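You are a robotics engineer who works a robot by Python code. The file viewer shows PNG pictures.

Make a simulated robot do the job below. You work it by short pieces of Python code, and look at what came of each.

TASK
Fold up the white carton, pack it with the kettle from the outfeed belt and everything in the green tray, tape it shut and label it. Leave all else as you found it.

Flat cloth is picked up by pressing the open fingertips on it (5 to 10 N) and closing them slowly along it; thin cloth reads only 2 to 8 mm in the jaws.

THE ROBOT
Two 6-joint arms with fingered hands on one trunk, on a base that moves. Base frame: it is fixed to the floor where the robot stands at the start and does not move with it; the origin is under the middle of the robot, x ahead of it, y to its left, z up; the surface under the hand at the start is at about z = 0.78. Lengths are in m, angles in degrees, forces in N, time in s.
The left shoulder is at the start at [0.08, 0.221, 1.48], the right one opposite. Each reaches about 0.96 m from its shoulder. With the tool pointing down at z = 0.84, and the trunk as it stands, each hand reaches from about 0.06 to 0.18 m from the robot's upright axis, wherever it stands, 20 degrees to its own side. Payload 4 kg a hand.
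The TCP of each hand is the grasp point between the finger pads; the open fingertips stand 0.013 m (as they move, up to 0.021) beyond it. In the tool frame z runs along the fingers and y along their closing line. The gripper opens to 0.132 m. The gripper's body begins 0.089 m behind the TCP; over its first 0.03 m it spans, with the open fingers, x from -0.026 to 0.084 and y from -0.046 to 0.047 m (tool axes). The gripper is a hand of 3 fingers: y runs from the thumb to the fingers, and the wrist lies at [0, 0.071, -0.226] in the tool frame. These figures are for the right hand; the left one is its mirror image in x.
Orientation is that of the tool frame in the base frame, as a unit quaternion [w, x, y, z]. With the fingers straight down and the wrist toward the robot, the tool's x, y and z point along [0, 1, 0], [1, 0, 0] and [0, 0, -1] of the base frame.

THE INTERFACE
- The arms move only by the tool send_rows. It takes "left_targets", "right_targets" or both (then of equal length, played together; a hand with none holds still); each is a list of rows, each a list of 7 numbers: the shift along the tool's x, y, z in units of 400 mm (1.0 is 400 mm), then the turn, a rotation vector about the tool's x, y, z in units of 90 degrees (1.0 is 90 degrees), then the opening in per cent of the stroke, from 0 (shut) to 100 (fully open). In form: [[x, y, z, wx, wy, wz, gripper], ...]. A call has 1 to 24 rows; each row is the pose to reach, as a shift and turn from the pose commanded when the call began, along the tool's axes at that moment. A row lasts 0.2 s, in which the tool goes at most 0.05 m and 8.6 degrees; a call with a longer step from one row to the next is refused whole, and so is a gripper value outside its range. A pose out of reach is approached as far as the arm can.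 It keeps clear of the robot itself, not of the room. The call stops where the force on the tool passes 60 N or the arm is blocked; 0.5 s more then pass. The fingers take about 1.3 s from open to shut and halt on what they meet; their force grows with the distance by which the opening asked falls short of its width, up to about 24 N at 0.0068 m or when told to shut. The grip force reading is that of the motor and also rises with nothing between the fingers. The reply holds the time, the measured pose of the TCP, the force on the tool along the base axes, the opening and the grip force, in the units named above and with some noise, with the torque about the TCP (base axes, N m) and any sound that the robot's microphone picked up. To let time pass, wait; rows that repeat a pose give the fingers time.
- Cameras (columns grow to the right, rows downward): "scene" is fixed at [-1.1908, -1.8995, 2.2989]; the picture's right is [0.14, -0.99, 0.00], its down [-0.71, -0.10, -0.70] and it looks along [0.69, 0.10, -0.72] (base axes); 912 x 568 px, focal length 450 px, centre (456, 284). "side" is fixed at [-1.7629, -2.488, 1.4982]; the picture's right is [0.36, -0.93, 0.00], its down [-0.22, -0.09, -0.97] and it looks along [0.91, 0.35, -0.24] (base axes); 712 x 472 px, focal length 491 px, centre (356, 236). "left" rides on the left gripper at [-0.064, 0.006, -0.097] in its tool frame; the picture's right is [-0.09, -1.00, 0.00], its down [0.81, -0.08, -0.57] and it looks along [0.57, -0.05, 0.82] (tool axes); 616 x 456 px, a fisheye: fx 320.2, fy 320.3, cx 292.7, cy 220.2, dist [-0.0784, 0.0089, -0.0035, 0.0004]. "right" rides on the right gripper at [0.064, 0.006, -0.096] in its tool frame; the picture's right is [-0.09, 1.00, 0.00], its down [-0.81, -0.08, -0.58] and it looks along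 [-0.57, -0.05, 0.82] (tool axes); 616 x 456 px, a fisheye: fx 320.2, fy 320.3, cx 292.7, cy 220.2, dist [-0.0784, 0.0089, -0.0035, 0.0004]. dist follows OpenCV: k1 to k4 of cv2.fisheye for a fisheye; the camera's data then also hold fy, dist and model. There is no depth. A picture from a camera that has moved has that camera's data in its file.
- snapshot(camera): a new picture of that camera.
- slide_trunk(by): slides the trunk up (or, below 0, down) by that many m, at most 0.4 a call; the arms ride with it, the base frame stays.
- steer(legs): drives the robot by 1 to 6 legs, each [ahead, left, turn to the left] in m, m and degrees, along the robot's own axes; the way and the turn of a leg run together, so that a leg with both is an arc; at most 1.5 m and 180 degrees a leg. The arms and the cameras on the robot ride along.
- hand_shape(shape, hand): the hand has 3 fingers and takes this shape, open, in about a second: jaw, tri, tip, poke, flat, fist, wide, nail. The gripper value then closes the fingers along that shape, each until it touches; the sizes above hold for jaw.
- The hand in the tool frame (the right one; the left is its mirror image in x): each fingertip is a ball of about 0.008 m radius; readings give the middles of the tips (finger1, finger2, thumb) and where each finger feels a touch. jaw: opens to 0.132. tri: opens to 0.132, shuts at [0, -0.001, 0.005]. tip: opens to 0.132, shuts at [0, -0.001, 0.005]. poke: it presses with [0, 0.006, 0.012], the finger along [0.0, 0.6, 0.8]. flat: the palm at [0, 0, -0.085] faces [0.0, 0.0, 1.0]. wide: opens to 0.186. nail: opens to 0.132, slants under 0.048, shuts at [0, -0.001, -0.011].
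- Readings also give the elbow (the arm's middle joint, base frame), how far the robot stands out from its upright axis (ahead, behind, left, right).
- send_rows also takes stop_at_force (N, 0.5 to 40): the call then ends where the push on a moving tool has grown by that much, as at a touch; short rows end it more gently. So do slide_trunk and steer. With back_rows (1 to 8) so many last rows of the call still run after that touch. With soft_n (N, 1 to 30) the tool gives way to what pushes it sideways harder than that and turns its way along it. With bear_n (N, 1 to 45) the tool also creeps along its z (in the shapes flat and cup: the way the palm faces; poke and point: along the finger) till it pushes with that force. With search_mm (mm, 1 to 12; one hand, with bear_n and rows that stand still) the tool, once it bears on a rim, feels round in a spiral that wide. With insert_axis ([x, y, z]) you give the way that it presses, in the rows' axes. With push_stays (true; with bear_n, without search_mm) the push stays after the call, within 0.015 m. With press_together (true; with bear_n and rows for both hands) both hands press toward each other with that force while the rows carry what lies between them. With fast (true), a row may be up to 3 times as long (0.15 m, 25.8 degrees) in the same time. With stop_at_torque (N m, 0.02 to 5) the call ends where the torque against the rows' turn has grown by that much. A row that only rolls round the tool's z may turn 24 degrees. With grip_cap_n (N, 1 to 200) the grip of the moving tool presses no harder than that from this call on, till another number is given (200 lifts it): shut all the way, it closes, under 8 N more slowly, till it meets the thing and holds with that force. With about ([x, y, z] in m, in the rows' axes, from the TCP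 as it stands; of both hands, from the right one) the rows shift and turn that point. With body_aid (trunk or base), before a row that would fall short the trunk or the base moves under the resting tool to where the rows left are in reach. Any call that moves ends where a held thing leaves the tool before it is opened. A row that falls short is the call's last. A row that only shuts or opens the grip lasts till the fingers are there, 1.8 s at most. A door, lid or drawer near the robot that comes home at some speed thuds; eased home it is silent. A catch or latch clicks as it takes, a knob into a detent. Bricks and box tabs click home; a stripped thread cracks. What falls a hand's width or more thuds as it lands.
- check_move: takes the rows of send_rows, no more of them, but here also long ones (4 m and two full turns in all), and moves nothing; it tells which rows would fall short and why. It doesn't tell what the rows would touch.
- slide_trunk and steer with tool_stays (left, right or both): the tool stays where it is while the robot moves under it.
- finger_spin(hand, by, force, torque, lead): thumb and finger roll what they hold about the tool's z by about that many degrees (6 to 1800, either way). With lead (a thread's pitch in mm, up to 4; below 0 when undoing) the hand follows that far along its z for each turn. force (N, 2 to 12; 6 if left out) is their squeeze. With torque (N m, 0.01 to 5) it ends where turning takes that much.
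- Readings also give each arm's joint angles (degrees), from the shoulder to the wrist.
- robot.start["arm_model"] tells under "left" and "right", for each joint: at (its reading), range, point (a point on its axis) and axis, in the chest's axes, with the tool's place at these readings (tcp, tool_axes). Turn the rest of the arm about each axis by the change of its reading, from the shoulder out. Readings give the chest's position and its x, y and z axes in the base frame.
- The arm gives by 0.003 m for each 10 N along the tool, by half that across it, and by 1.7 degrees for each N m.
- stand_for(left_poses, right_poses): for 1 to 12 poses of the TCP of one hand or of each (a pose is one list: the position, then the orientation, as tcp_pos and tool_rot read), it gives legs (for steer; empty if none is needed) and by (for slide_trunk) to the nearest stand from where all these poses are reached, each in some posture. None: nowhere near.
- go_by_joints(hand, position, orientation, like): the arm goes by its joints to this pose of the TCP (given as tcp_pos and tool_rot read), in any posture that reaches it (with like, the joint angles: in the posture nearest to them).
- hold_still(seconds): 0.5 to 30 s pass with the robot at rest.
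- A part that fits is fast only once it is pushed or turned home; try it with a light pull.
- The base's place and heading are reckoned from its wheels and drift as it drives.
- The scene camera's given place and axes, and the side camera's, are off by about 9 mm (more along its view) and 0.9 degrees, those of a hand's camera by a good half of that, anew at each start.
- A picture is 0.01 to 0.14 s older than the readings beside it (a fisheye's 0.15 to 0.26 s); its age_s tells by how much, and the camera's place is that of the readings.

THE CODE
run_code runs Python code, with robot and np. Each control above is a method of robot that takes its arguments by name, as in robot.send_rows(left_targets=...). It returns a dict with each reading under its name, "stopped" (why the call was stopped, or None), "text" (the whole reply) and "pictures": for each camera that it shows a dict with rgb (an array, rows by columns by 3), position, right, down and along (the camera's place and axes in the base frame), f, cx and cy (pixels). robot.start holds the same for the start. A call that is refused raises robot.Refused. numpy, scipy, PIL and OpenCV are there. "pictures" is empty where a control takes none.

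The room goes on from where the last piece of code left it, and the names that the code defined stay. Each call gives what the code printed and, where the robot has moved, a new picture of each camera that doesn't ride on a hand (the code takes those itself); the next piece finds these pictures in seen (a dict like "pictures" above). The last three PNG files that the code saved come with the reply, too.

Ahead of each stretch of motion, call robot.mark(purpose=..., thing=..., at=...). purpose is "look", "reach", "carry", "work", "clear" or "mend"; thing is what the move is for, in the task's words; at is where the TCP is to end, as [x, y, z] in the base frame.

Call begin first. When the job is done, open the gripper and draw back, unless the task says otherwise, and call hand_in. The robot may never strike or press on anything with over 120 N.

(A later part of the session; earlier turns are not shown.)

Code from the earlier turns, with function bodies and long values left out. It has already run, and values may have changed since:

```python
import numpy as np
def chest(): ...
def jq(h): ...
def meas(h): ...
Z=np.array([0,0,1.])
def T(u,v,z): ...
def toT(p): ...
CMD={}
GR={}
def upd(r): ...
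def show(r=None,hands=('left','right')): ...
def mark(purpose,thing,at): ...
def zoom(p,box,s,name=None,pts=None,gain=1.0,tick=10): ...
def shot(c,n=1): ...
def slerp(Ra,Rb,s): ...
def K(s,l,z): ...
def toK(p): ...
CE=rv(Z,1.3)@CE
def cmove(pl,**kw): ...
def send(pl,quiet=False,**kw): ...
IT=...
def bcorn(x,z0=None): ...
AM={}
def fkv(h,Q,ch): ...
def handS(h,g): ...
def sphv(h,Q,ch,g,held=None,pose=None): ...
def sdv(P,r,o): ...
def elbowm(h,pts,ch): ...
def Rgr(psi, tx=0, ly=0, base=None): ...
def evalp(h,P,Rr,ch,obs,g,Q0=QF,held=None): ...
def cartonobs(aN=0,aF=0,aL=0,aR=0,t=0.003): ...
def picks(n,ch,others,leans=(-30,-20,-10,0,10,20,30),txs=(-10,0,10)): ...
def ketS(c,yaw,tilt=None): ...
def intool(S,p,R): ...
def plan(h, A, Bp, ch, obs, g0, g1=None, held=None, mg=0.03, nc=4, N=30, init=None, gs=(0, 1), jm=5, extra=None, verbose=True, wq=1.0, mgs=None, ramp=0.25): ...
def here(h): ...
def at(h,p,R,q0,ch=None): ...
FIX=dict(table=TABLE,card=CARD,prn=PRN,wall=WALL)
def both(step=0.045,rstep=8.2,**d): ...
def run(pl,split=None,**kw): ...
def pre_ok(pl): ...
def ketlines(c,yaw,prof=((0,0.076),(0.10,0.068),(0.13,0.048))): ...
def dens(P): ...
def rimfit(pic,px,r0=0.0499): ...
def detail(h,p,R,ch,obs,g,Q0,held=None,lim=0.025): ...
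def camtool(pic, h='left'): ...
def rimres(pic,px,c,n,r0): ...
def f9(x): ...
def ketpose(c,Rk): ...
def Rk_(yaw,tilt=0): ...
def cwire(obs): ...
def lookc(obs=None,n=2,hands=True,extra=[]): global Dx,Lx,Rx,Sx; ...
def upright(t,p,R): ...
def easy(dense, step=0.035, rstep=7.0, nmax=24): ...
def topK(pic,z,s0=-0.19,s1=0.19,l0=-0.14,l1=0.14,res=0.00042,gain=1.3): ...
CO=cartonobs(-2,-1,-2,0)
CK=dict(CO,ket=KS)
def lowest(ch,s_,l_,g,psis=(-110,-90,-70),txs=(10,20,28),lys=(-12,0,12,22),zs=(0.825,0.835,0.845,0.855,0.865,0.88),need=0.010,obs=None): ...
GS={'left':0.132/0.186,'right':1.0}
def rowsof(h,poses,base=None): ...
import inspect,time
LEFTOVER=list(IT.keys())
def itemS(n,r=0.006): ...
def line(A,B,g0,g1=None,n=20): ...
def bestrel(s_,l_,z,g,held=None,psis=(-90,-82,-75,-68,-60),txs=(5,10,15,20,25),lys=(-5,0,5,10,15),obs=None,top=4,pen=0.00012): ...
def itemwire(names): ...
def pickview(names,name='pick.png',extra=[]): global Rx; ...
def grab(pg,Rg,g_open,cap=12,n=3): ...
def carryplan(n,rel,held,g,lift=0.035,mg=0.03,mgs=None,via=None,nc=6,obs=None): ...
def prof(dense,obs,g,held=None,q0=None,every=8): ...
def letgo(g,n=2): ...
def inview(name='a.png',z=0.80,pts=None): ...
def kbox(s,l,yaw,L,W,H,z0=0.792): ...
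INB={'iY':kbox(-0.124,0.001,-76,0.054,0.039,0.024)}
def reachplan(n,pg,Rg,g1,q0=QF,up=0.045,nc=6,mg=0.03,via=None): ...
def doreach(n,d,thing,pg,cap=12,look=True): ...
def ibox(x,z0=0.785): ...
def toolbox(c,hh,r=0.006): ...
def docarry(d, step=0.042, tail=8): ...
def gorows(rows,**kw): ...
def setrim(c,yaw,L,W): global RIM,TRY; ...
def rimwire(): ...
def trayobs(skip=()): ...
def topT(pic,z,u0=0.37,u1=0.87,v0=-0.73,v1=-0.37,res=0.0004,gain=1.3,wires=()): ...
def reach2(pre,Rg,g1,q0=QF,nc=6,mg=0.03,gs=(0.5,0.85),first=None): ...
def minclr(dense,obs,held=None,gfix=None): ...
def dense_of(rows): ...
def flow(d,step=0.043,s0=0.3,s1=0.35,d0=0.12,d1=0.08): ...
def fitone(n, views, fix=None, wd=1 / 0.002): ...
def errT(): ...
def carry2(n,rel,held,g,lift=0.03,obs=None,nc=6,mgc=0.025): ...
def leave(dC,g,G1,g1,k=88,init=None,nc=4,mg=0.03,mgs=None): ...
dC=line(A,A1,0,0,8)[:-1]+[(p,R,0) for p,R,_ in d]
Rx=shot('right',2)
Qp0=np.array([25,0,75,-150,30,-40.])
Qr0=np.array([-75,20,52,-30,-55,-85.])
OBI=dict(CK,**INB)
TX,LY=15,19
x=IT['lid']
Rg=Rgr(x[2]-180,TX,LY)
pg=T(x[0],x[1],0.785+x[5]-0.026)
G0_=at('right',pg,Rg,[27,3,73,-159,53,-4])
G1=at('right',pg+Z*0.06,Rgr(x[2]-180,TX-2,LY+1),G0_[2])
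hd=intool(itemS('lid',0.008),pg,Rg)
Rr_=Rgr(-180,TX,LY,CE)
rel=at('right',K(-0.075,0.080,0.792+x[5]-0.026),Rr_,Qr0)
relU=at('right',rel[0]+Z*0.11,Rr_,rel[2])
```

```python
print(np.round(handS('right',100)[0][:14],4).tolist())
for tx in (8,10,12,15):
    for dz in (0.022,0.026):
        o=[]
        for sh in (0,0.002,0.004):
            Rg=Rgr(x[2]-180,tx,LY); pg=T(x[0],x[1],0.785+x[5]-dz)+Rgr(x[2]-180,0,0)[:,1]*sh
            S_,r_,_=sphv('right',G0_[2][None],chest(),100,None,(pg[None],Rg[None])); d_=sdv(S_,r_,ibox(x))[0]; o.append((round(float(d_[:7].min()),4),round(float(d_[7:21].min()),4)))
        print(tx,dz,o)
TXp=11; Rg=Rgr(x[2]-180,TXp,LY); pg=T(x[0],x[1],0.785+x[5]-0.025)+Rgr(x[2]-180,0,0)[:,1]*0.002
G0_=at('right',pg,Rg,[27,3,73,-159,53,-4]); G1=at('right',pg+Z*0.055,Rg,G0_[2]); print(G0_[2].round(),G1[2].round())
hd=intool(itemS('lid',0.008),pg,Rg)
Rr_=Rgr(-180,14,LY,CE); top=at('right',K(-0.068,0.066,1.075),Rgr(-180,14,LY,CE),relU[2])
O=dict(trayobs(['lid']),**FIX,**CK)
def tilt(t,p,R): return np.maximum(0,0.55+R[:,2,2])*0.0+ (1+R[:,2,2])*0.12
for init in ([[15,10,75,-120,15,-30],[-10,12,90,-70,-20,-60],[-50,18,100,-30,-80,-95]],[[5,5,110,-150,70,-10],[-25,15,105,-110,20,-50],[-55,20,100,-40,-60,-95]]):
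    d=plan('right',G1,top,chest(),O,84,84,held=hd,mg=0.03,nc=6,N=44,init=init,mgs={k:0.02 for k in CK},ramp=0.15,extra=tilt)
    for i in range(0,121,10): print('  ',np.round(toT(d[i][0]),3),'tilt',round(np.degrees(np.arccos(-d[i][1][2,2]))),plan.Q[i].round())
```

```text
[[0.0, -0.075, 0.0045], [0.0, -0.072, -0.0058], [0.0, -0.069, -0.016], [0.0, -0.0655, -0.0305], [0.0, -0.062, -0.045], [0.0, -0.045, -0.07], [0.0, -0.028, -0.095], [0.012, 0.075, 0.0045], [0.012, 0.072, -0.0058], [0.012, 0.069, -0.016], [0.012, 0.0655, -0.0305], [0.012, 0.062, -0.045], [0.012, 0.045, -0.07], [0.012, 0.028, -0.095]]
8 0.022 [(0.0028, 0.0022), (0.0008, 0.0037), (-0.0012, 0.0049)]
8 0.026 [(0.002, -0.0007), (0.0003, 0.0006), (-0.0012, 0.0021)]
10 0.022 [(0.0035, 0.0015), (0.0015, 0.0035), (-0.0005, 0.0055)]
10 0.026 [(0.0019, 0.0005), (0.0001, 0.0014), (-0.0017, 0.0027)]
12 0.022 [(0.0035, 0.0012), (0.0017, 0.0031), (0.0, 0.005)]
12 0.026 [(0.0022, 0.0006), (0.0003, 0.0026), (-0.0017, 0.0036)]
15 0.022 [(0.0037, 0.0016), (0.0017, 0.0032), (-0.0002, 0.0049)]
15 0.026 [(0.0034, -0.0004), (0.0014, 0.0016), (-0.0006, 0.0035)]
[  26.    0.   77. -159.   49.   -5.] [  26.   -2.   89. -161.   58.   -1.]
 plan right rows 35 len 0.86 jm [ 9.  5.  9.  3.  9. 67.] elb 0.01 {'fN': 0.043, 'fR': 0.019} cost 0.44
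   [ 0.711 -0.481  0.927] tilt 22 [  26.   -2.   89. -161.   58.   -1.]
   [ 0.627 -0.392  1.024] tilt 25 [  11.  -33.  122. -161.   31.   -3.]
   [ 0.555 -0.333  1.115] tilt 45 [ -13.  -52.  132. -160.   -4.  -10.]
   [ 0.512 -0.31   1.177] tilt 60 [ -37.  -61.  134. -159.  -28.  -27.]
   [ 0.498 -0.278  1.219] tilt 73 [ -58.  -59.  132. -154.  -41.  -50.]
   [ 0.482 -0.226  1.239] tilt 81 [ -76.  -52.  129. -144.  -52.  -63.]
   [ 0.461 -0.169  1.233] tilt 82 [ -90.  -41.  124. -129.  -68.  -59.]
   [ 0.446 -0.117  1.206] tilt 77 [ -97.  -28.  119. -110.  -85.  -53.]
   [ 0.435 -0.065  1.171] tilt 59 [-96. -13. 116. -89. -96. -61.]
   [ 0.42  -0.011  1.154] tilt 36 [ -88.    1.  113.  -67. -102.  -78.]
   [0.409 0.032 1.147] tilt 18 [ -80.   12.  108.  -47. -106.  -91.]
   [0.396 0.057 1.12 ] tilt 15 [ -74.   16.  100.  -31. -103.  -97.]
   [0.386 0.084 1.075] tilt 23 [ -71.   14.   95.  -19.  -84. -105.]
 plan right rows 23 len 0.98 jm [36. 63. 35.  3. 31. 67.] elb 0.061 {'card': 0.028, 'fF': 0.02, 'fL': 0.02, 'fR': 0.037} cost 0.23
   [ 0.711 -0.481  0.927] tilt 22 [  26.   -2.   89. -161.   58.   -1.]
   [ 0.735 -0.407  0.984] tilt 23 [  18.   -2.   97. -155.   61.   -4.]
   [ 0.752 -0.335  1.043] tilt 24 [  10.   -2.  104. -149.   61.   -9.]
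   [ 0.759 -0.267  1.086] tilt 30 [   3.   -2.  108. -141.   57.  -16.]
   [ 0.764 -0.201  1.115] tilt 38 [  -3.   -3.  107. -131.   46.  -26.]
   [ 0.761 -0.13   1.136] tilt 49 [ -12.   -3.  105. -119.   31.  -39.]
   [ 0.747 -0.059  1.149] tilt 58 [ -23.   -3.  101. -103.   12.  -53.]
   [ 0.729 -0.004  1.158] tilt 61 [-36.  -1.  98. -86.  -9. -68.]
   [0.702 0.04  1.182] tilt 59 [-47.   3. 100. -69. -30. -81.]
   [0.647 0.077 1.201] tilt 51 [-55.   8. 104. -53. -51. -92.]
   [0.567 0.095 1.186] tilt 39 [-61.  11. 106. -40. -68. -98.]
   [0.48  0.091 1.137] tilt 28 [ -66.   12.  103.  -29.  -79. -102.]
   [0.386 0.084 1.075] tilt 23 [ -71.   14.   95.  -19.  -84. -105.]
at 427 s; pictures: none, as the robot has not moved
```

```python
TXp=13; Rg=Rgr(x[2]-180,TXp,20); pg=T(x[0],x[1],0.785+x[5]-0.025)
G0_=at('right',pg,Rg,[27,3,73,-159,53,-4]); G1=at('right',pg+Z*0.07,Rgr(x[2]-180,TXp,21),G0_[2]); print(G0_[2].round(),G1[2].round())
dR=leave(dC,42,G1,100,k=88,init=[[-15,-2,115,-150,90,-25.]],mgs={'lid':0.03,'card':0.06})
rows=flow(dR,s0=0.3); mc=minclr(dense_of(rows),dict(CK,**INB,**trayobs(),**FIX)); print(len(rows),mc)
print([np.round(toT(p),3).tolist() for p,_,_ in rows[6:]])
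if all(v[0]>0.003 for v in mc.values()):
    mark('reach','kettle lid box in the green tray',pg)
    r=gorows(rows)
    if r and not r['bad']:
        r=robot.hand_shape(shape='wide',hand='right'); upd(r); GS['right']=0.132/0.186; GR['right']=100/GS['right']; print(r['right_fingertips'],r['right_grip_width'])
    time.sleep(0.3); Rx=shot('right',2); RpL=Rx
    t_,b_=bcorn(IT['lid']); zoom(Rx,(0,0,616,456),2.6,'a.png',pts=itemwire(['lid'])+[np.vstack([b_,b_[:1]])]+rimwire(),tick=20)
```

```text
[  27.    2.   75. -158.   51.   -5.] [  27.   -1.   89. -160.   63.    0.]
 plan right rows 15 len 0.57 jm [ 51.  58.  21.   4.  23. 147.] elb 0.044 {'fR': 0.024} cost 0.07
23 {'fN': (0.014, 0), 'fR': (0.016, 0), 'iB': (0.006, 0)}
[[0.441, -0.017, 1.108], [0.463, -0.043, 1.121], [0.487, -0.073, 1.123], [0.509, -0.104, 1.123], [0.531, -0.134, 1.119], [0.551, -0.164, 1.111], [0.571, -0.194, 1.1], [0.589, -0.223, 1.087], [0.606, -0.253, 1.071], [0.623, -0.283, 1.054], [0.638, -0.313, 1.036], [0.654, -0.343, 1.019], [0.669, -0.375, 1.003], [0.684, -0.406, 0.986], [0.698, -0.439, 0.968], [0.708, -0.465, 0.952], [0.713, -0.481, 0.942]]
t 431.8 stopped: None
  right T [ 0.7137 -0.481   0.9423] F(T) [ 1.  -0.7  0.3] tq [ 0.02 -0.01 -0.03] w 0.1308 gf 0.1 q [  28.   -1.   90. -159.   64.   -0.] err [0.7 0.  0.3] 0.5
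   | right joints allow a turn about the tool's z of: [0.0, -110.0]
[[0.0112, 0.1022, -0.0121], [-0.0118, 0.1007, -0.012], [0.0002, -0.1018, -0.0133]] 0.1855
at 433 s; pictures: scene, side, a.png
```

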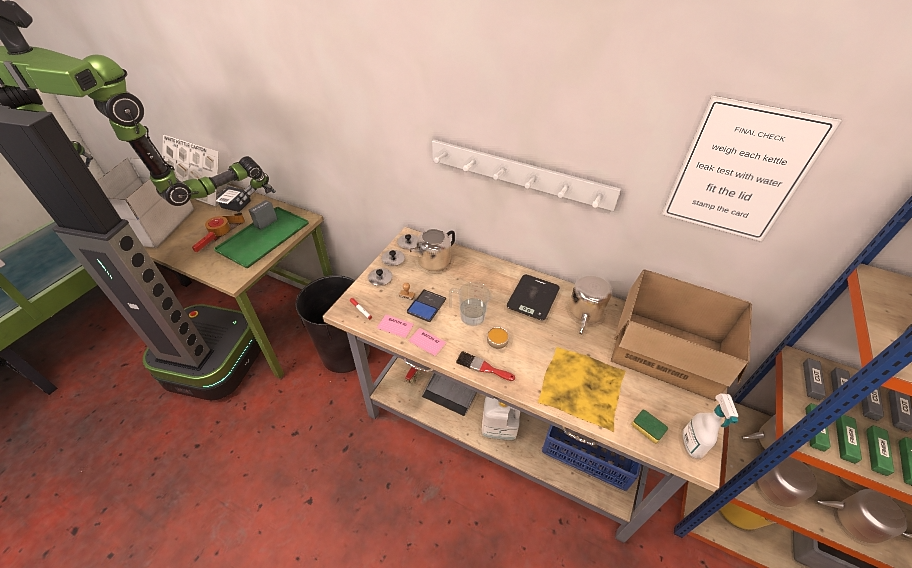

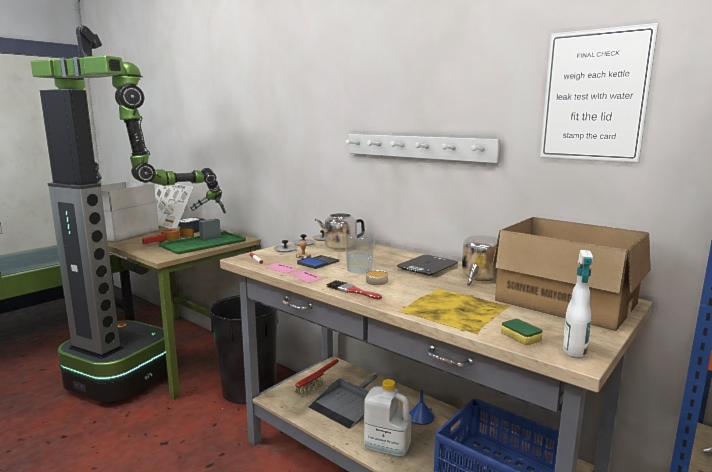

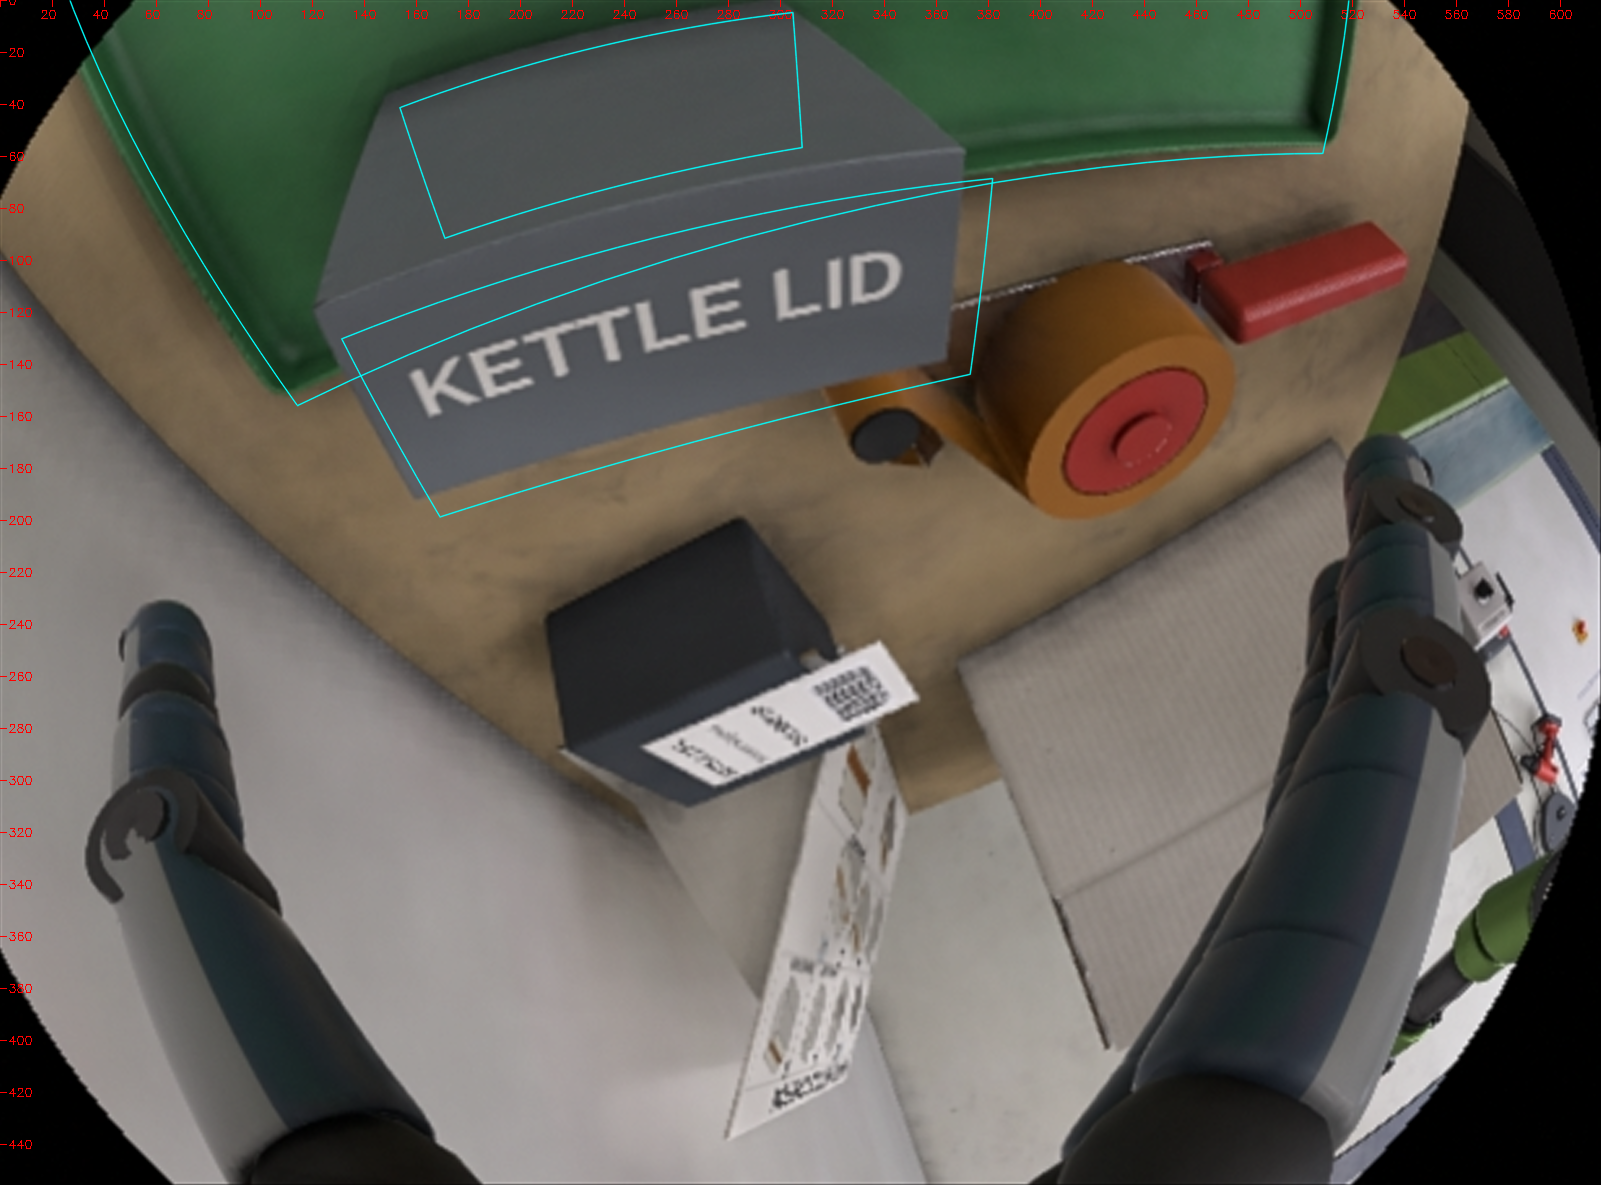

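```python
fitone('lid',[(RpL,[(121,118),(370.5,57.5),(364,138),(160,192)],[(148,36),(303,2.5)])],wd=1/0.004)
x=IT['lid']; R0_=Rgr(x[2]-180,0,0)
Rg=Rgr(x[2]-180,TXp,19); pg=T(x[0],x[1],0.785+x[5]-0.024)+R0_[:,1]*0.003
print(np.round(toT(pg),4))
p0,R0=CMD['right']; e=errT()
rows=[(p0+(pg-e-p0)*np.array([min(1,f*1.6),min(1,f*1.6),f]),slerp(R0,Rg,min(1,f*1.5)),g) for f,g in ((0.2,130),(0.55,120),(0.85,114),(1,112))]
if pre_ok({'right':rows}):
    r=send({'right':rows+[rows[-1][:2]+(0,)]},grip_cap_n=16); print(r['right_fingertips'])
    time.sleep(0.3); Rx=shot('right',2); t_,b_=bcorn(IT['lid']); zoom(Rx,(0,0,616,456),2.2,'a.png',pts=itemwire(['lid'])+[np.vstack([b_,b_[:1]])],tick=20)
```

```text
lid [  0.7158  -0.4841 -13.2039   0.1124   0.0508   0.1065] rms 0.88
[ 0.7129 -0.4834  0.8675]
t 435.5 stopped: None
  right T [ 0.7141 -0.4849  0.8671] F(T) [ 0.6 -1.5 -0.4] tq [-0.01 -0.01 -0.04] w 0.1162 gf 14.4 q [  27.    1.   75. -159.   51.   -4.] err [ 2.  -1.2 -0. ] 0.2
   | right_touch: [-, [-0.0118, 0.0601, -0.0101], [0.0015, -0.0576, 0.0057]]
   | right joints allow a turn about the tool's z of: [0.0, -130.0]
[[0.0121, 0.0685, 0.0048], [-0.0118, 0.066, 0.006], [-0.0001, -0.0658, 0.0043]]
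at 435 s; pictures: scene, side, a.png
```

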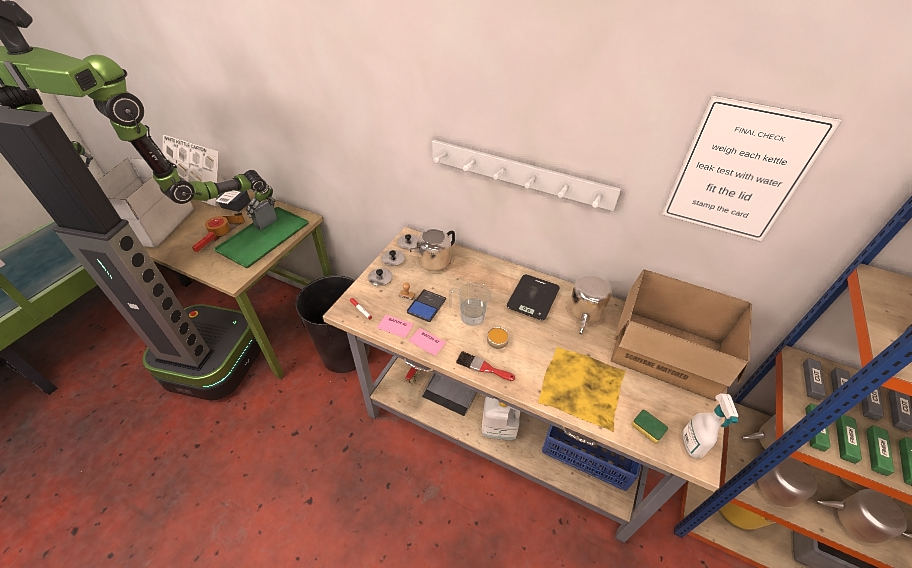

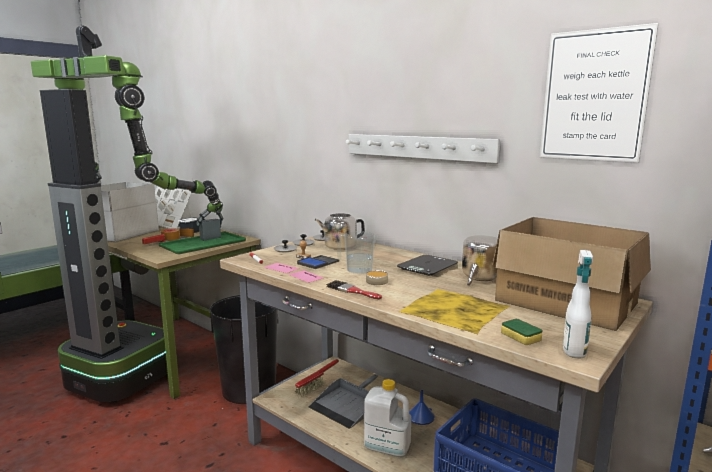

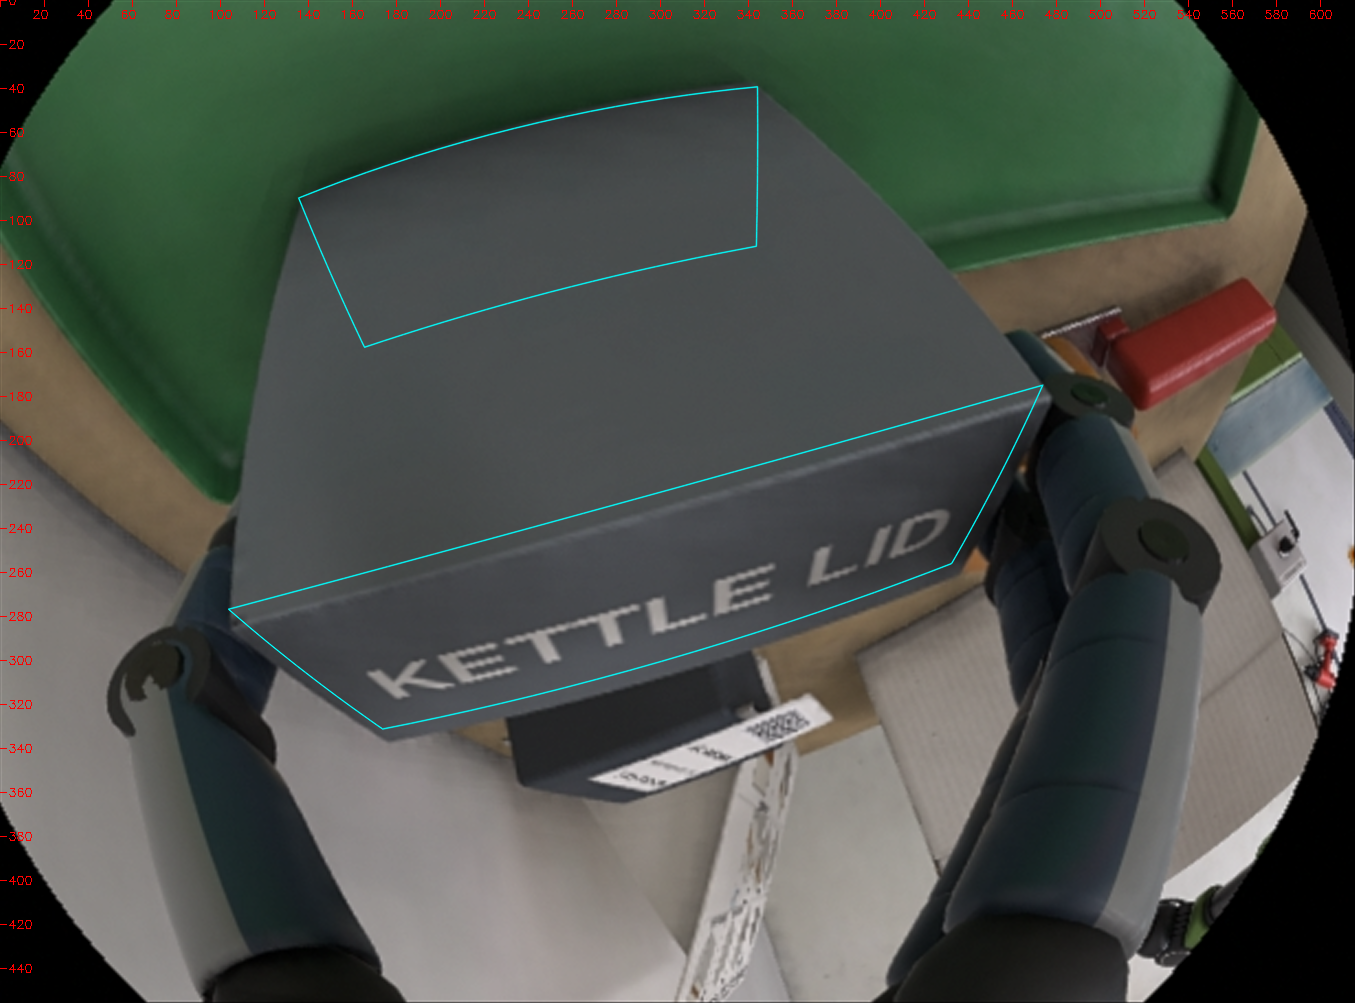

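```python
r=robot.hold_still(seconds=0.5); upd(r); show(r,('right',)); print(r['right_fingertips'])
IT['lid'][5]=0.109; IT['lid'][4]=0.05
pm,Rm=meas('right'); t_,b_=bcorn(IT['lid']); print(((t_-pm)@Rm).round(4))
```

```text
t 436.0 stopped: None
  right T [ 0.7143 -0.4851  0.8673] F(T) [-0.2  0.3  1.2] tq [-0.02 -0.11 -0.04] w 0.1105 gf 15.8 q [  27.    1.   75. -159.   51.   -4.] err [ 2.2 -1.4  0.2] 0.2
   | left_mean force: [0.12, -0.02, -0.05]
   | right_mean force: [-0.15, -0.1, 0.55]
   | right_touch: [[0.012, 0.0595, -0.0189], [-0.0118, 0.0578, -0.0043], [0.0003, -0.0555, 0.0056]]
[[0.012, 0.0624, 0.0064], [-0.0124, 0.0618, 0.0064], [0.0003, -0.0624, 0.005]]
[[-0.0373 -0.0501 -0.0282]
 [-0.0295  0.0595 -0.0043]
 [ 0.0178  0.0596 -0.0206]
 [ 0.0099 -0.0499 -0.0445]]
at 436 s; pictures: scene, side
```

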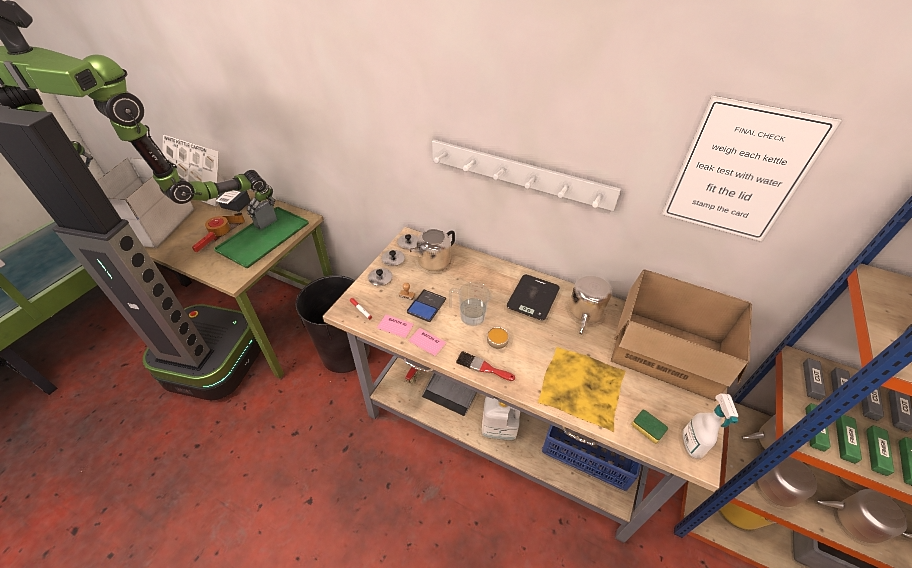

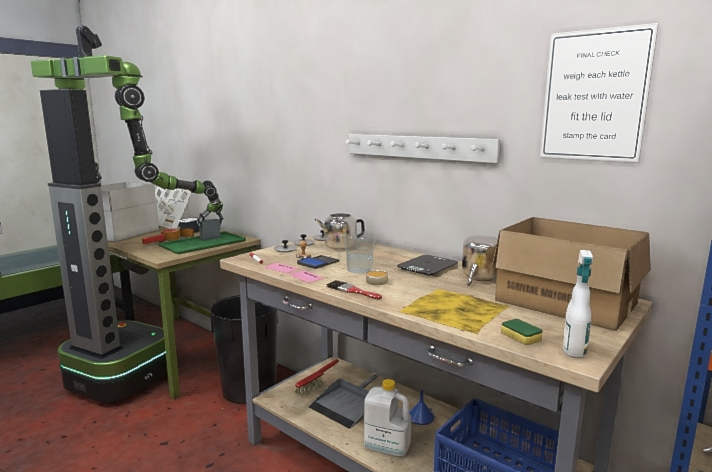

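```python
LEFTOVER.remove('lid')
hd=intool(itemS('lid',0.008),pm,Rm)
cL_,BL_,hL_=ibox(IT['lid']); LIDT=((cL_-pm)@Rm,Rm.T@BL_,hL_)   # box in the tool frame
print(LIDT[0].round(4))
Rr_=Rgr(-180,14,19,CE)
def lidpose(s,l,zb,R): # TCP so that the box's centre is at s,l and its bottom at zb
    return K(s,l,zb+hL_[2])-R@LIDT[0]
rel=at('right',lidpose(-0.073,0.080,0.793,Rr_),Rr_,Qr0); print(np.round(toK(rel[0]),4),rel[2].round(),np.degrees(np.arccos((Rr_@LIDT[1])[2,2])).round(1))
for dz in (0,0.03,0.06,0.11):
    print(dz,detail('right',rel[0]+Z*dz,Rr_,chest(),OBI,90,rel[2],held=hd,lim=0.02))
relU=at('right',lidpose(-0.068,0.074,0.915,Rr_),Rr_,rel[2])
A=here('right'); A1=at('right',A[0]+Z*0.04,A[1],A[2]+[0,0,5,0,5,0])
O=dict(trayobs(),**FIX,**CK)
def tilt(t,p,R): return (1+R[:,2,2])*0.10
d=plan('right',A1,relU,chest(),O,84,84,held=hd,mg=0.03,nc=7,N=50,init=[[12,-2,104,-148,60,-10],[-10,0,105,-110,20,-45],[-45,8,104,-60,-40,-80],[-65,16,104,-28,-92,-102]],mgs=dict({k:0.022 for k in CK},card=0.07,prn=0.05),ramp=0.10,extra=tilt)
for i in range(0,121,8): print('  ',np.round(toT(d[i][0]),3),'tilt',round(np.degrees(np.arccos(-d[i][1][2,2]))),plan.Q[i].round())
QL=plan.Q.copy(); dL=line(A,A1,0,0,8)[:-1]+[(p,R,0) for p,R,_ in d]
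```

```text
[ 0.0076 -0.0074  0.0258]
[-0.0737  0.0788  0.8753] [-72.  19.  53. -25. -50. -89.] 1.1
0 ({'cN': (0.011, 7), 'cL': (0.004, 49), 'fN': (0.012, 43), 'fR': (0.018, 35), 'ket': (0.008, 4), 'iR': (0.008, 50)}, [-72.0, 19.0, 53.0, -25.0, -50.0, -89.0], 0.0)
0.03 ({'cN': (0.011, 7), 'cL': (0.004, 49), 'ket': (0.017, 3), 'iR': (0.01, 50), 'iK': (0.017, 50)}, [-72.0, 17.0, 62.0, -23.0, -56.0, -93.0], 0.0)
0.06 ({'cN': (0.011, 7), 'cL': (0.004, 49), 'fN': (0.016, 14), 'fL': (0.007, 49), 'ket': (0.019, 56), 'iK': (0.017, 50)}, [-72.0, 15.0, 69.0, -22.0, -62.0, -95.0], 0.0)
0.11 ({'cL': (0.004, 48), 'fN': (0.012, 7), 'fL': (0.005, 49)}, [-72.0, 14.0, 79.0, -20.0, -70.0, -99.0], 0.0)
 plan right rows 27 len 1.08 jm [36. 58. 29.  3. 34. 72.] elb 0.042 {'cL': 0.048, 'fF': 0.019, 'fL': 0.03} cost 0.24
   [ 0.712 -0.484  0.907] tilt 23 [  26.   -0.   84. -161.   57.   -1.]
   [ 0.727 -0.433  0.968] tilt 22 [  22.   -4.   96. -152.   59.  -11.]
   [ 0.738 -0.381  1.03 ] tilt 23 [  17.   -7.  106. -142.   59.  -22.]
   [ 0.747 -0.32   1.089] tilt 31 [  12.   -8.  112. -130.   57.  -34.]
   [ 0.753 -0.253  1.144] tilt 44 [   6.   -8.  114. -115.   51.  -45.]
   [ 0.759 -0.187  1.182] tilt 55 [  -2.   -7.  112. -103.   41.  -56.]
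   [ 0.762 -0.118  1.191] tilt 60 [-14.  -6. 108. -95.  26. -66.]
   [ 0.757 -0.054  1.189] tilt 62 [-27.  -3. 104. -89.   7. -76.]
   [ 0.745 -0.003  1.197] tilt 62 [-38.   1. 102. -78. -13. -86.]
   [0.721 0.039 1.208] tilt 58 [-46.   6. 102. -64. -31. -93.]
   [0.67  0.071 1.208] tilt 50 [-53.   9. 103. -52. -48. -97.]
   [0.604 0.082 1.194] tilt 42 [-59.  11. 105. -47. -64. -97.]
   [0.541 0.078 1.165] tilt 34 [-65.  10. 106. -44. -75. -96.]
   [0.483 0.075 1.119] tilt 26 [-69.  10. 102. -38. -81. -96.]
   [0.429 0.08  1.059] tilt 21 [-71.  11.  94. -29. -79. -97.]
   [0.384 0.091 0.997] tilt 23 [ -71.   14.   82.  -20.  -72. -100.]
at 436 s; pictures: none, as the robot has not moved
```

```python
d=plan('right',A1,relU,chest(),O,84,84,held=hd,mg=0.03,nc=7,N=50,init=[QL[i] for i in (15,30,45,60,75,90,105)],mgs=dict({k:0.022 for k in CK},card=0.07,prn=0.05,fF=0.04,fR=0.035),ramp=0.10,extra=tilt)
QL=plan.Q.copy(); dL=line(A,A1,0,0,8)[:-1]+[(p,R,0) for p,R,_ in d]
rows=flow(dL,step=0.042,s0=0.3,d0=0.08,s1=0.3,d1=0.15); print(len(rows))
Pd=np.array([p for p,_,_ in d]); iq=[int(np.argmin(np.linalg.norm(Pd-p,axis=1))) for p,_,_ in rows]
for j,(i,(p,R,g)) in enumerate(zip(iq,rows)): print(j,np.round(toK(p),3),QL[i].round())
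print(cmove({'right':rows[:24]}))
```

```text
plan right rows 25 len 0.9 jm [23. 45. 29.  3. 43. 72.] elb 0.034 {'cL': 0.044, 'fN': 0.049, 'fF': 0.04, 'fL': 0.043, 'fR': 0.037, 'ket': 0.041} cost 0.23
28
0 [ 0.116 -0.563  0.883] [  26.   -0.   84. -161.   57.   -1.]
1 [ 0.117 -0.56   0.909] [  26.   -0.   84. -161.   57.   -1.]
2 [ 0.125 -0.53   0.935] [  23.   -5.   92. -158.   55.   -2.]
3 [ 0.133 -0.5    0.961] [  19.   -8.   99. -156.   53.   -4.]
4 [ 0.14  -0.469  0.988] [  15.  -12.  105. -153.   49.   -6.]
5 [ 0.146 -0.436  1.012] [  11.  -14.  109. -150.   45.   -9.]
6 [ 0.151 -0.402  1.034] [   6.  -17.  112. -146.   39.  -12.]
7 [ 0.155 -0.365  1.053] [   1.  -19.  114. -142.   33.  -16.]
8 [ 0.161 -0.328  1.071] [  -6.  -20.  114. -137.   23.  -21.]
9 [ 0.167 -0.292  1.089] [ -12.  -21.  113. -133.   14.  -25.]
10 [ 0.172 -0.257  1.11 ] [ -20.  -21.  113. -128.    4.  -29.]
11 [ 0.173 -0.223  1.134] [ -29.  -20.  111. -122.  -10.  -34.]
12 [ 0.168 -0.189  1.156] [ -37.  -19.  111. -118.  -20.  -38.]
13 [ 0.154 -0.156  1.176] [ -46.  -17.  111. -112.  -31.  -42.]
14 [ 0.134 -0.123  1.192] [ -52.  -16.  111. -108.  -37.  -45.]
15 [ 0.111 -0.09   1.199] [ -59.  -15.  112. -104.  -41.  -49.]
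16 [ 0.085 -0.059  1.192] [ -65.  -13.  111. -101.  -44.  -55.]
17 [ 0.058 -0.036  1.171] [-71. -11. 108. -98. -49. -62.]
18 [ 0.033 -0.017  1.145] [-77.  -9. 105. -95. -53. -69.]
19 [ 0.008 -0.     1.116] [-81.  -6. 101. -88. -59. -76.]
20 [-0.011  0.016  1.092] [-83.  -3.  98. -79. -63. -81.]
21 [-0.023  0.029  1.074] [-83.  -0.  97. -72. -65. -84.]
22 [-0.033  0.04   1.058] [-83.   2.  95. -64. -67. -87.]
23 [-0.042  0.05   1.043] [-81.   5.  93. -54. -69. -90.]
24 [-0.05   0.058  1.029] [-79.   7.  91. -46. -70. -92.]
25 [-0.057  0.064  1.016] [-77.   9.  89. -38. -70. -94.]
26 [-0.064  0.069  1.006] [-74.  11.  85. -29. -71. -97.]
27 [-0.069  0.073  0.997] [ -71.   14.   82.  -20.  -72. -100.]
right hand would fall short: row 21, 22, 23, 24 (row 21: the arm would meet the other arm; short by 0.02 m and 5.0 degrees; no clear posture reaches the last pose from here; it does with the base 0.0 m ahead and 0.1 to the left; it does with the tool turned by [-11.0, 10.0, 1.0] degrees about the base axes; with body_aid the robot looks for a place from which the rows are in reach)
at 436 s; pictures: scene, side
```

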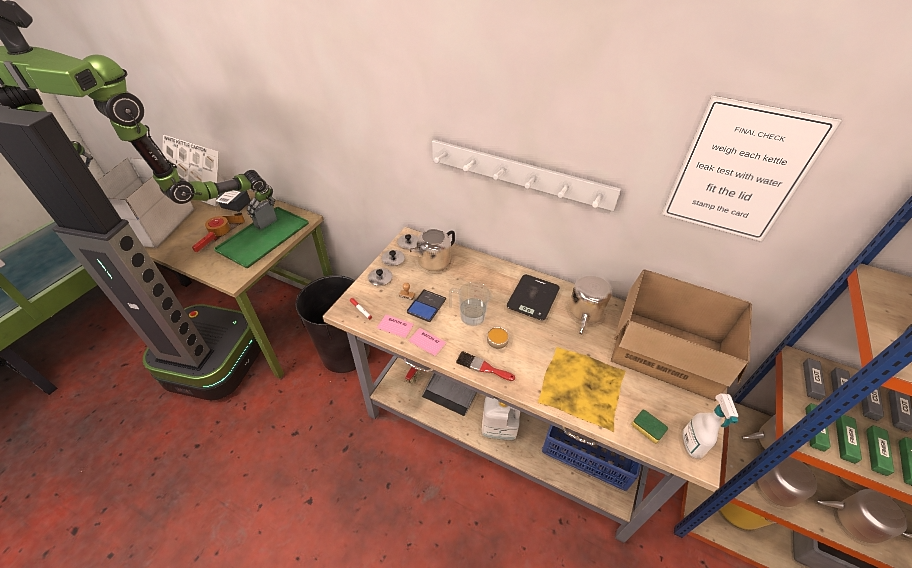

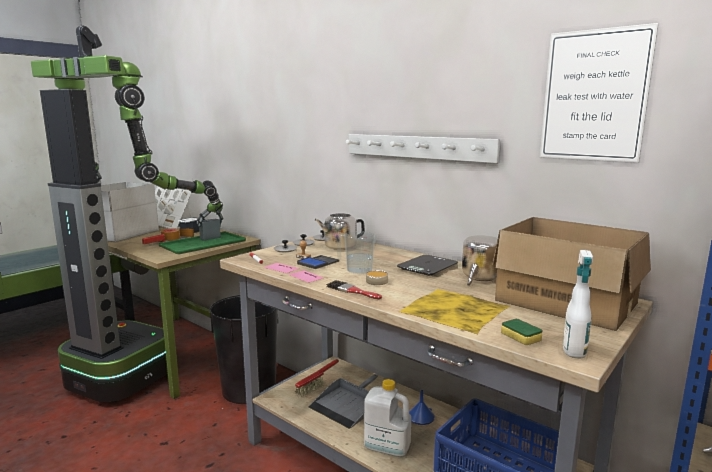

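```python
def armS(h,q=None,g=None,pad=0.012):
    q=jq(h) if q is None else q
    S_,r_,_=sphv(h,np.array(q,float)[None],chest(),min(100,GR[h] if g is None else g)); return (S_[0],r_+pad)
LA=armS('left'); print(np.round([toK(p) for p in LA[0][26:]],3).tolist(),LA[1][26:])
for dz in (0,0.06,0.12,0.2,0.3):
    print(dz,detail('right',rel[0]+Z*dz,Rr_,chest(),{'LA':LA},90,rel[2],held=hd,lim=0.3))
top=at('right',lidpose(-0.03,0.045,1.10,Rr_),Rgr(-180,10,16,CE),[-66,18,104,-25,-98,-104]); print(top[2].round())
O=dict(trayobs(),**FIX,**CK,LA=LA)
def tilt(t,p,R):
    up=(R@LIDT[1][:,2])[:,2]; inside=np.clip((t-0.62)/0.15,0,1); return (1-up)*(0.10+2.5*inside)
d=plan('right',A1,relU,chest(),O,84,84,held=hd,mg=0.03,nc=7,N=50,init=[[15,-2,102,-150,58,-10],[-5,0,105,-115,20,-40],[-32,5,104,-75,-25,-75],[-52,13,104,-42,-70,-96],list(top[2]),[-70,15,95,-20,-86,-103]],mgs=dict({k:0.022 for k in CK},card=0.07,prn=0.05,fF=0.035,fR=0.035,LA=0.03),ramp=0.10,extra=tilt)
QL=plan.Q.copy(); dL=line(A,A1,0,0,8)[:-1]+[(p,R,0) for p,R,_ in d]
rows=flow(dL,step=0.042,s0=0.3,d0=0.08,s1=0.3,d1=0.15); print(len(rows))
Pd=np.array([p for p,_,_ in d]); iq=[int(np.argmin(np.linalg.norm(Pd-p,axis=1))) for p,_,_ in rows]
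for j,(i,(p,R,g)) in enumerate(zip(iq,rows)): print(j,np.round(toK(p),3),QL[i].round(),round(np.degrees(np.arccos((R@LIDT[1][:,2])[2]))))
print(pre_ok({'right':rows+[(rel[0],rel[1],0)]}))
```

```text
[[0.006, 0.248, 1.21], [-0.018, 0.251, 1.234], [-0.041, 0.255, 1.257], [-0.061, 0.258, 1.277], [-0.212, 0.039, 1.19], [-0.192, 0.068, 1.202], [-0.172, 0.096, 1.213], [-0.152, 0.125, 1.224], [-0.132, 0.154, 1.236], [-0.113, 0.182, 1.247], [-0.093, 0.211, 1.258], [-0.073, 0.239, 1.269], [-0.243, -0.005, 1.432], [-0.246, -0.01, 1.357], [-0.249, -0.015, 1.282], [-0.252, -0.02, 1.207], [-0.048, 0.243, 1.292], [-0.073, 0.272, 1.261]] [0.0498 0.0534 0.057  0.06   0.064  0.062  0.06   0.058  0.052  0.052  0.054  0.058  0.074  0.074  0.074  0.074  0.054  0.054 ]
0 ({'LA': (0.038, 43)}, [-72.0, 19.0, 53.0, -25.0, -50.0, -89.0], 0.0)
0.06 ({'LA': (0.004, 43)}, [-72.0, 15.0, 69.0, -22.0, -62.0, -95.0], 0.0)
0.12 ({'LA': (-0.008, 43)}, [-72.0, 14.0, 81.0, -20.0, -71.0, -99.0], 0.0)
0.2 ({'LA': (0.023, 18)}, [-72.0, 15.0, 93.0, -19.0, -84.0, -104.0], 0.0)
0.3 ({'LA': (-0.03, 15)}, [-72.0, 20.0, 103.0, -19.0, -98.0, -109.0], 0.0)
[ -68.   19.  106.  -22.  -99. -117.]
 plan right rows 25 len 0.95 jm [36. 42. 26.  3. 19. 72.] elb 0.019 {'prn': 0.049, 'cL': 0.029, 'fF': 0.035, 'fL': 0.028, 'fR': 0.039, 'ket': 0.039, 'LA': 0.029} cost 0.21
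30
0 [ 0.116 -0.563  0.883] [  26.   -0.   84. -161.   57.   -1.] 0
1 [ 0.117 -0.561  0.908] [  26.   -0.   84. -161.   57.   -1.] 1
2 [ 0.126 -0.548  0.92 ] [  26.   -4.   88. -154.   52.   -6.] 8
3 [ 0.133 -0.531  0.936] [  26.   -8.   92. -146.   47.  -11.] 16
4 [ 0.141 -0.511  0.956] [  25.  -11.   96. -136.   42.  -18.] 24
5 [ 0.149 -0.489  0.979] [  23.  -15.   99. -127.   36.  -24.] 32
6 [ 0.158 -0.462  1.004] [  20.  -18.  102. -118.   30.  -30.] 40
7 [ 0.168 -0.431  1.03 ] [  12.  -21.  104. -110.   18.  -35.] 47
8 [ 0.174 -0.398  1.053] [  -1.  -23.  107. -103.    1.  -41.] 52
9 [ 0.176 -0.364  1.077] [-12. -24. 110. -99. -14. -45.] 56
10 [ 0.178 -0.331  1.102] [-24. -23. 111. -95. -28. -49.] 59
11 [ 0.18  -0.299  1.127] [-32. -21. 112. -92. -38. -52.] 61
12 [ 0.184 -0.265  1.151] [-39. -18. 113. -89. -47. -55.] 61
13 [ 0.186 -0.23   1.173] [-44. -14. 114. -84. -54. -58.] 60
14 [ 0.185 -0.194  1.193] [-50.  -9. 115. -78. -63. -63.] 56
15 [ 0.181 -0.159  1.205] [-52.  -4. 116. -71. -70. -67.] 50
16 [ 0.172 -0.133  1.209] [-54.  -0. 116. -63. -76. -71.] 43
17 [ 0.16  -0.11   1.208] [-55.   3. 117. -55. -83. -75.] 35
18 [ 0.143 -0.088  1.206] [-55.   6. 117. -49. -87. -79.] 28
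19 [ 0.123 -0.067  1.203] [-55.   8. 117. -41. -92. -83.] 22
20 [ 0.1   -0.046  1.196] [-56.  10. 116. -36. -95. -87.] 16
21 [ 0.075 -0.024  1.182] [-58.  11. 113. -31. -95. -90.] 12
22 [ 0.05  -0.004  1.156] [-61.  12. 109. -30. -93. -93.] 9
23 [0.027 0.013 1.126] [-64.  11. 104. -30. -89. -95.] 8
24 [0.004 0.026 1.094] [-67.  11. 100. -30. -86. -96.] 7
25 [-0.021  0.039  1.065] [-69.  11.  96. -29. -83. -96.] 5
26 [-0.042  0.051  1.043] [-70.  12.  92. -25. -81. -96.] 2
27 [-0.056  0.061  1.025] [-71.  12.  88. -23. -78. -97.] 0
28 [-0.064  0.068  1.01 ] [-71.  13.  84. -21. -74. -99.] 1
29 [-0.069  0.073  0.997] [ -71.   14.   82.  -20.  -72. -100.] 1
True
at 436 s; pictures: scene, side
```

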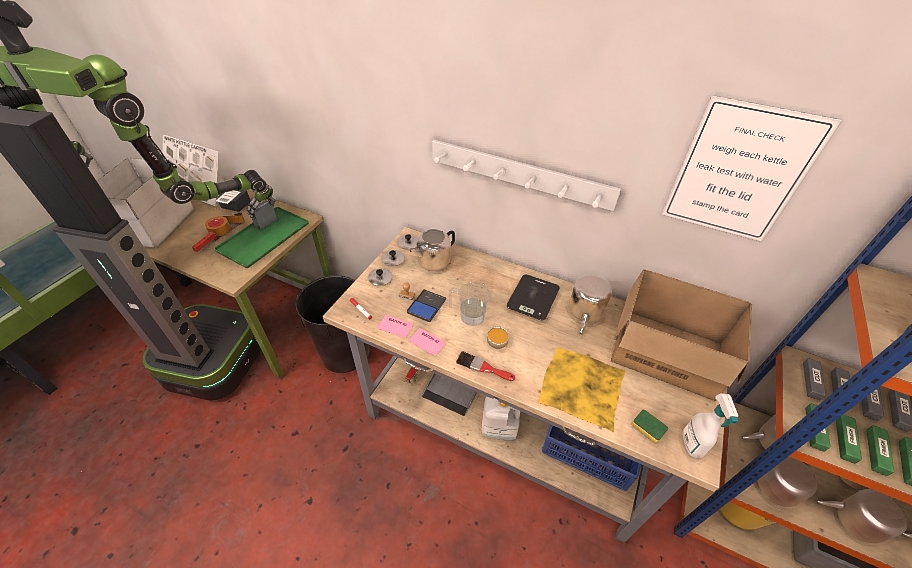

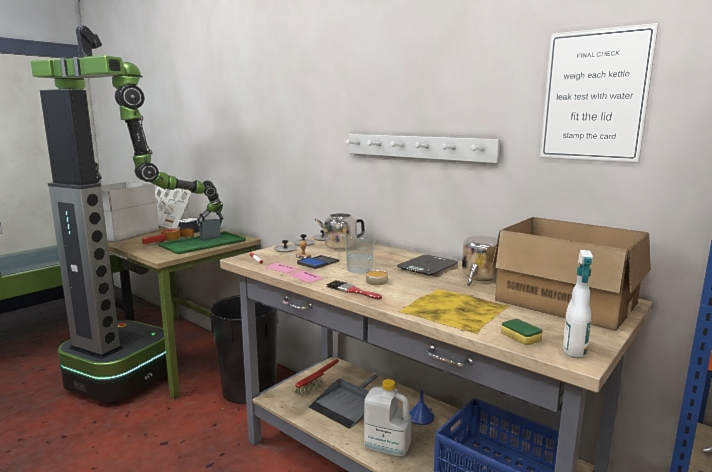

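```python
def jrows(h,q1,n,g=None,q0=None,ease=True):
    A=here(h); q0=A[2] if q0 is None else q0; f=np.linspace(0,1,n+1)[1:]; f=f*f*(3-2*f) if ease else f
    Q=q0+np.outer(f,np.array(q1)-q0); p,R,_,_=fkv(h,np.vstack([q0,Q]),chest()); dp=A[0]-p[0]; dR=A[1]@R[0].T
    return [(p[i+1]+dp,dR@R[i+1],GR[h] if g is None else g) for i in range(n)]
qL=here('left')[2]+[12,0,0,0,0,0]; LA=armS('left',qL)
for dz in (0,0.06,0.12,0.2): print(dz,detail('right',rel[0]+Z*dz,Rr_,chest(),{'LA':LA},90,rel[2],held=hd,lim=0.3)[0])
k=20; pl={'right':rows[:k],'left':jrows('left',qL,k)}; print(np.round(toT(pl['left'][-1][0]),3))
if pre_ok(pl):
    mark('carry','kettle lid box into the carton',rel[0])
    r=send(pl); print(r['right_fingertips'])
    time.sleep(0.3); Rx=shot('right',2); pm2,Rm2=meas('right')
    def heldwire():
        p,R=meas('right'); c=p+R@LIDT[0]; B=R@LIDT[1]; h=LIDT[2]
        return [np.array([c+B@(h*[i,j,k]) for i,j in ((1,1),(-1,1),(-1,-1),(1,-1),(1,1))]) for k in (-1,1)]
    zoom(Rx,(0,0,616,456),2.2,'a.png',pts=heldwire()+cwire(CO),tick=20)
```

```text
0 {'LA': (0.043, 35)}
0.06 {'LA': (0.011, 43)}
0.12 {'LA': (0.006, 43)}
0.2 {'LA': (0.021, 43)}
[0.375 0.372 1.07 ]
t 441.4 stopped: None
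  right T [ 0.606  -0.0007  1.2017] F(T) [-0.6  0.2 -0.4] tq [0.   0.   0.03] w 0.1098 gf 16.2 q [-55.   8. 118. -41. -92. -83.] err [ 2.9 -0.5 -1. ] 0.2
  left T [0.3744 0.3731 1.0697] F(T) [ 0.2 -0.   0.7] tq [ 0.02  0.05 -0.01] w 0.0198 gf 0.0 q [ 70. -10. 118.  40. -85.  85.] err [-0.6  0.9 -0.4] 0.2
   | right_touch: [[0.0115, 0.0583, -0.0177], [-0.0125, 0.0569, -0.003], [0.0005, -0.0563, 0.0067]]
   | left joints allow a turn about the tool's z of: [50.0, -70.0]
   | right joints allow a turn about the tool's z of: [30.0, -80.0]
[[0.012, 0.0624, 0.0064], [-0.0124, 0.0618, 0.0064], [-0.0001, -0.0609, 0.0052]]
at 441 s; pictures: scene, side, a.png
```

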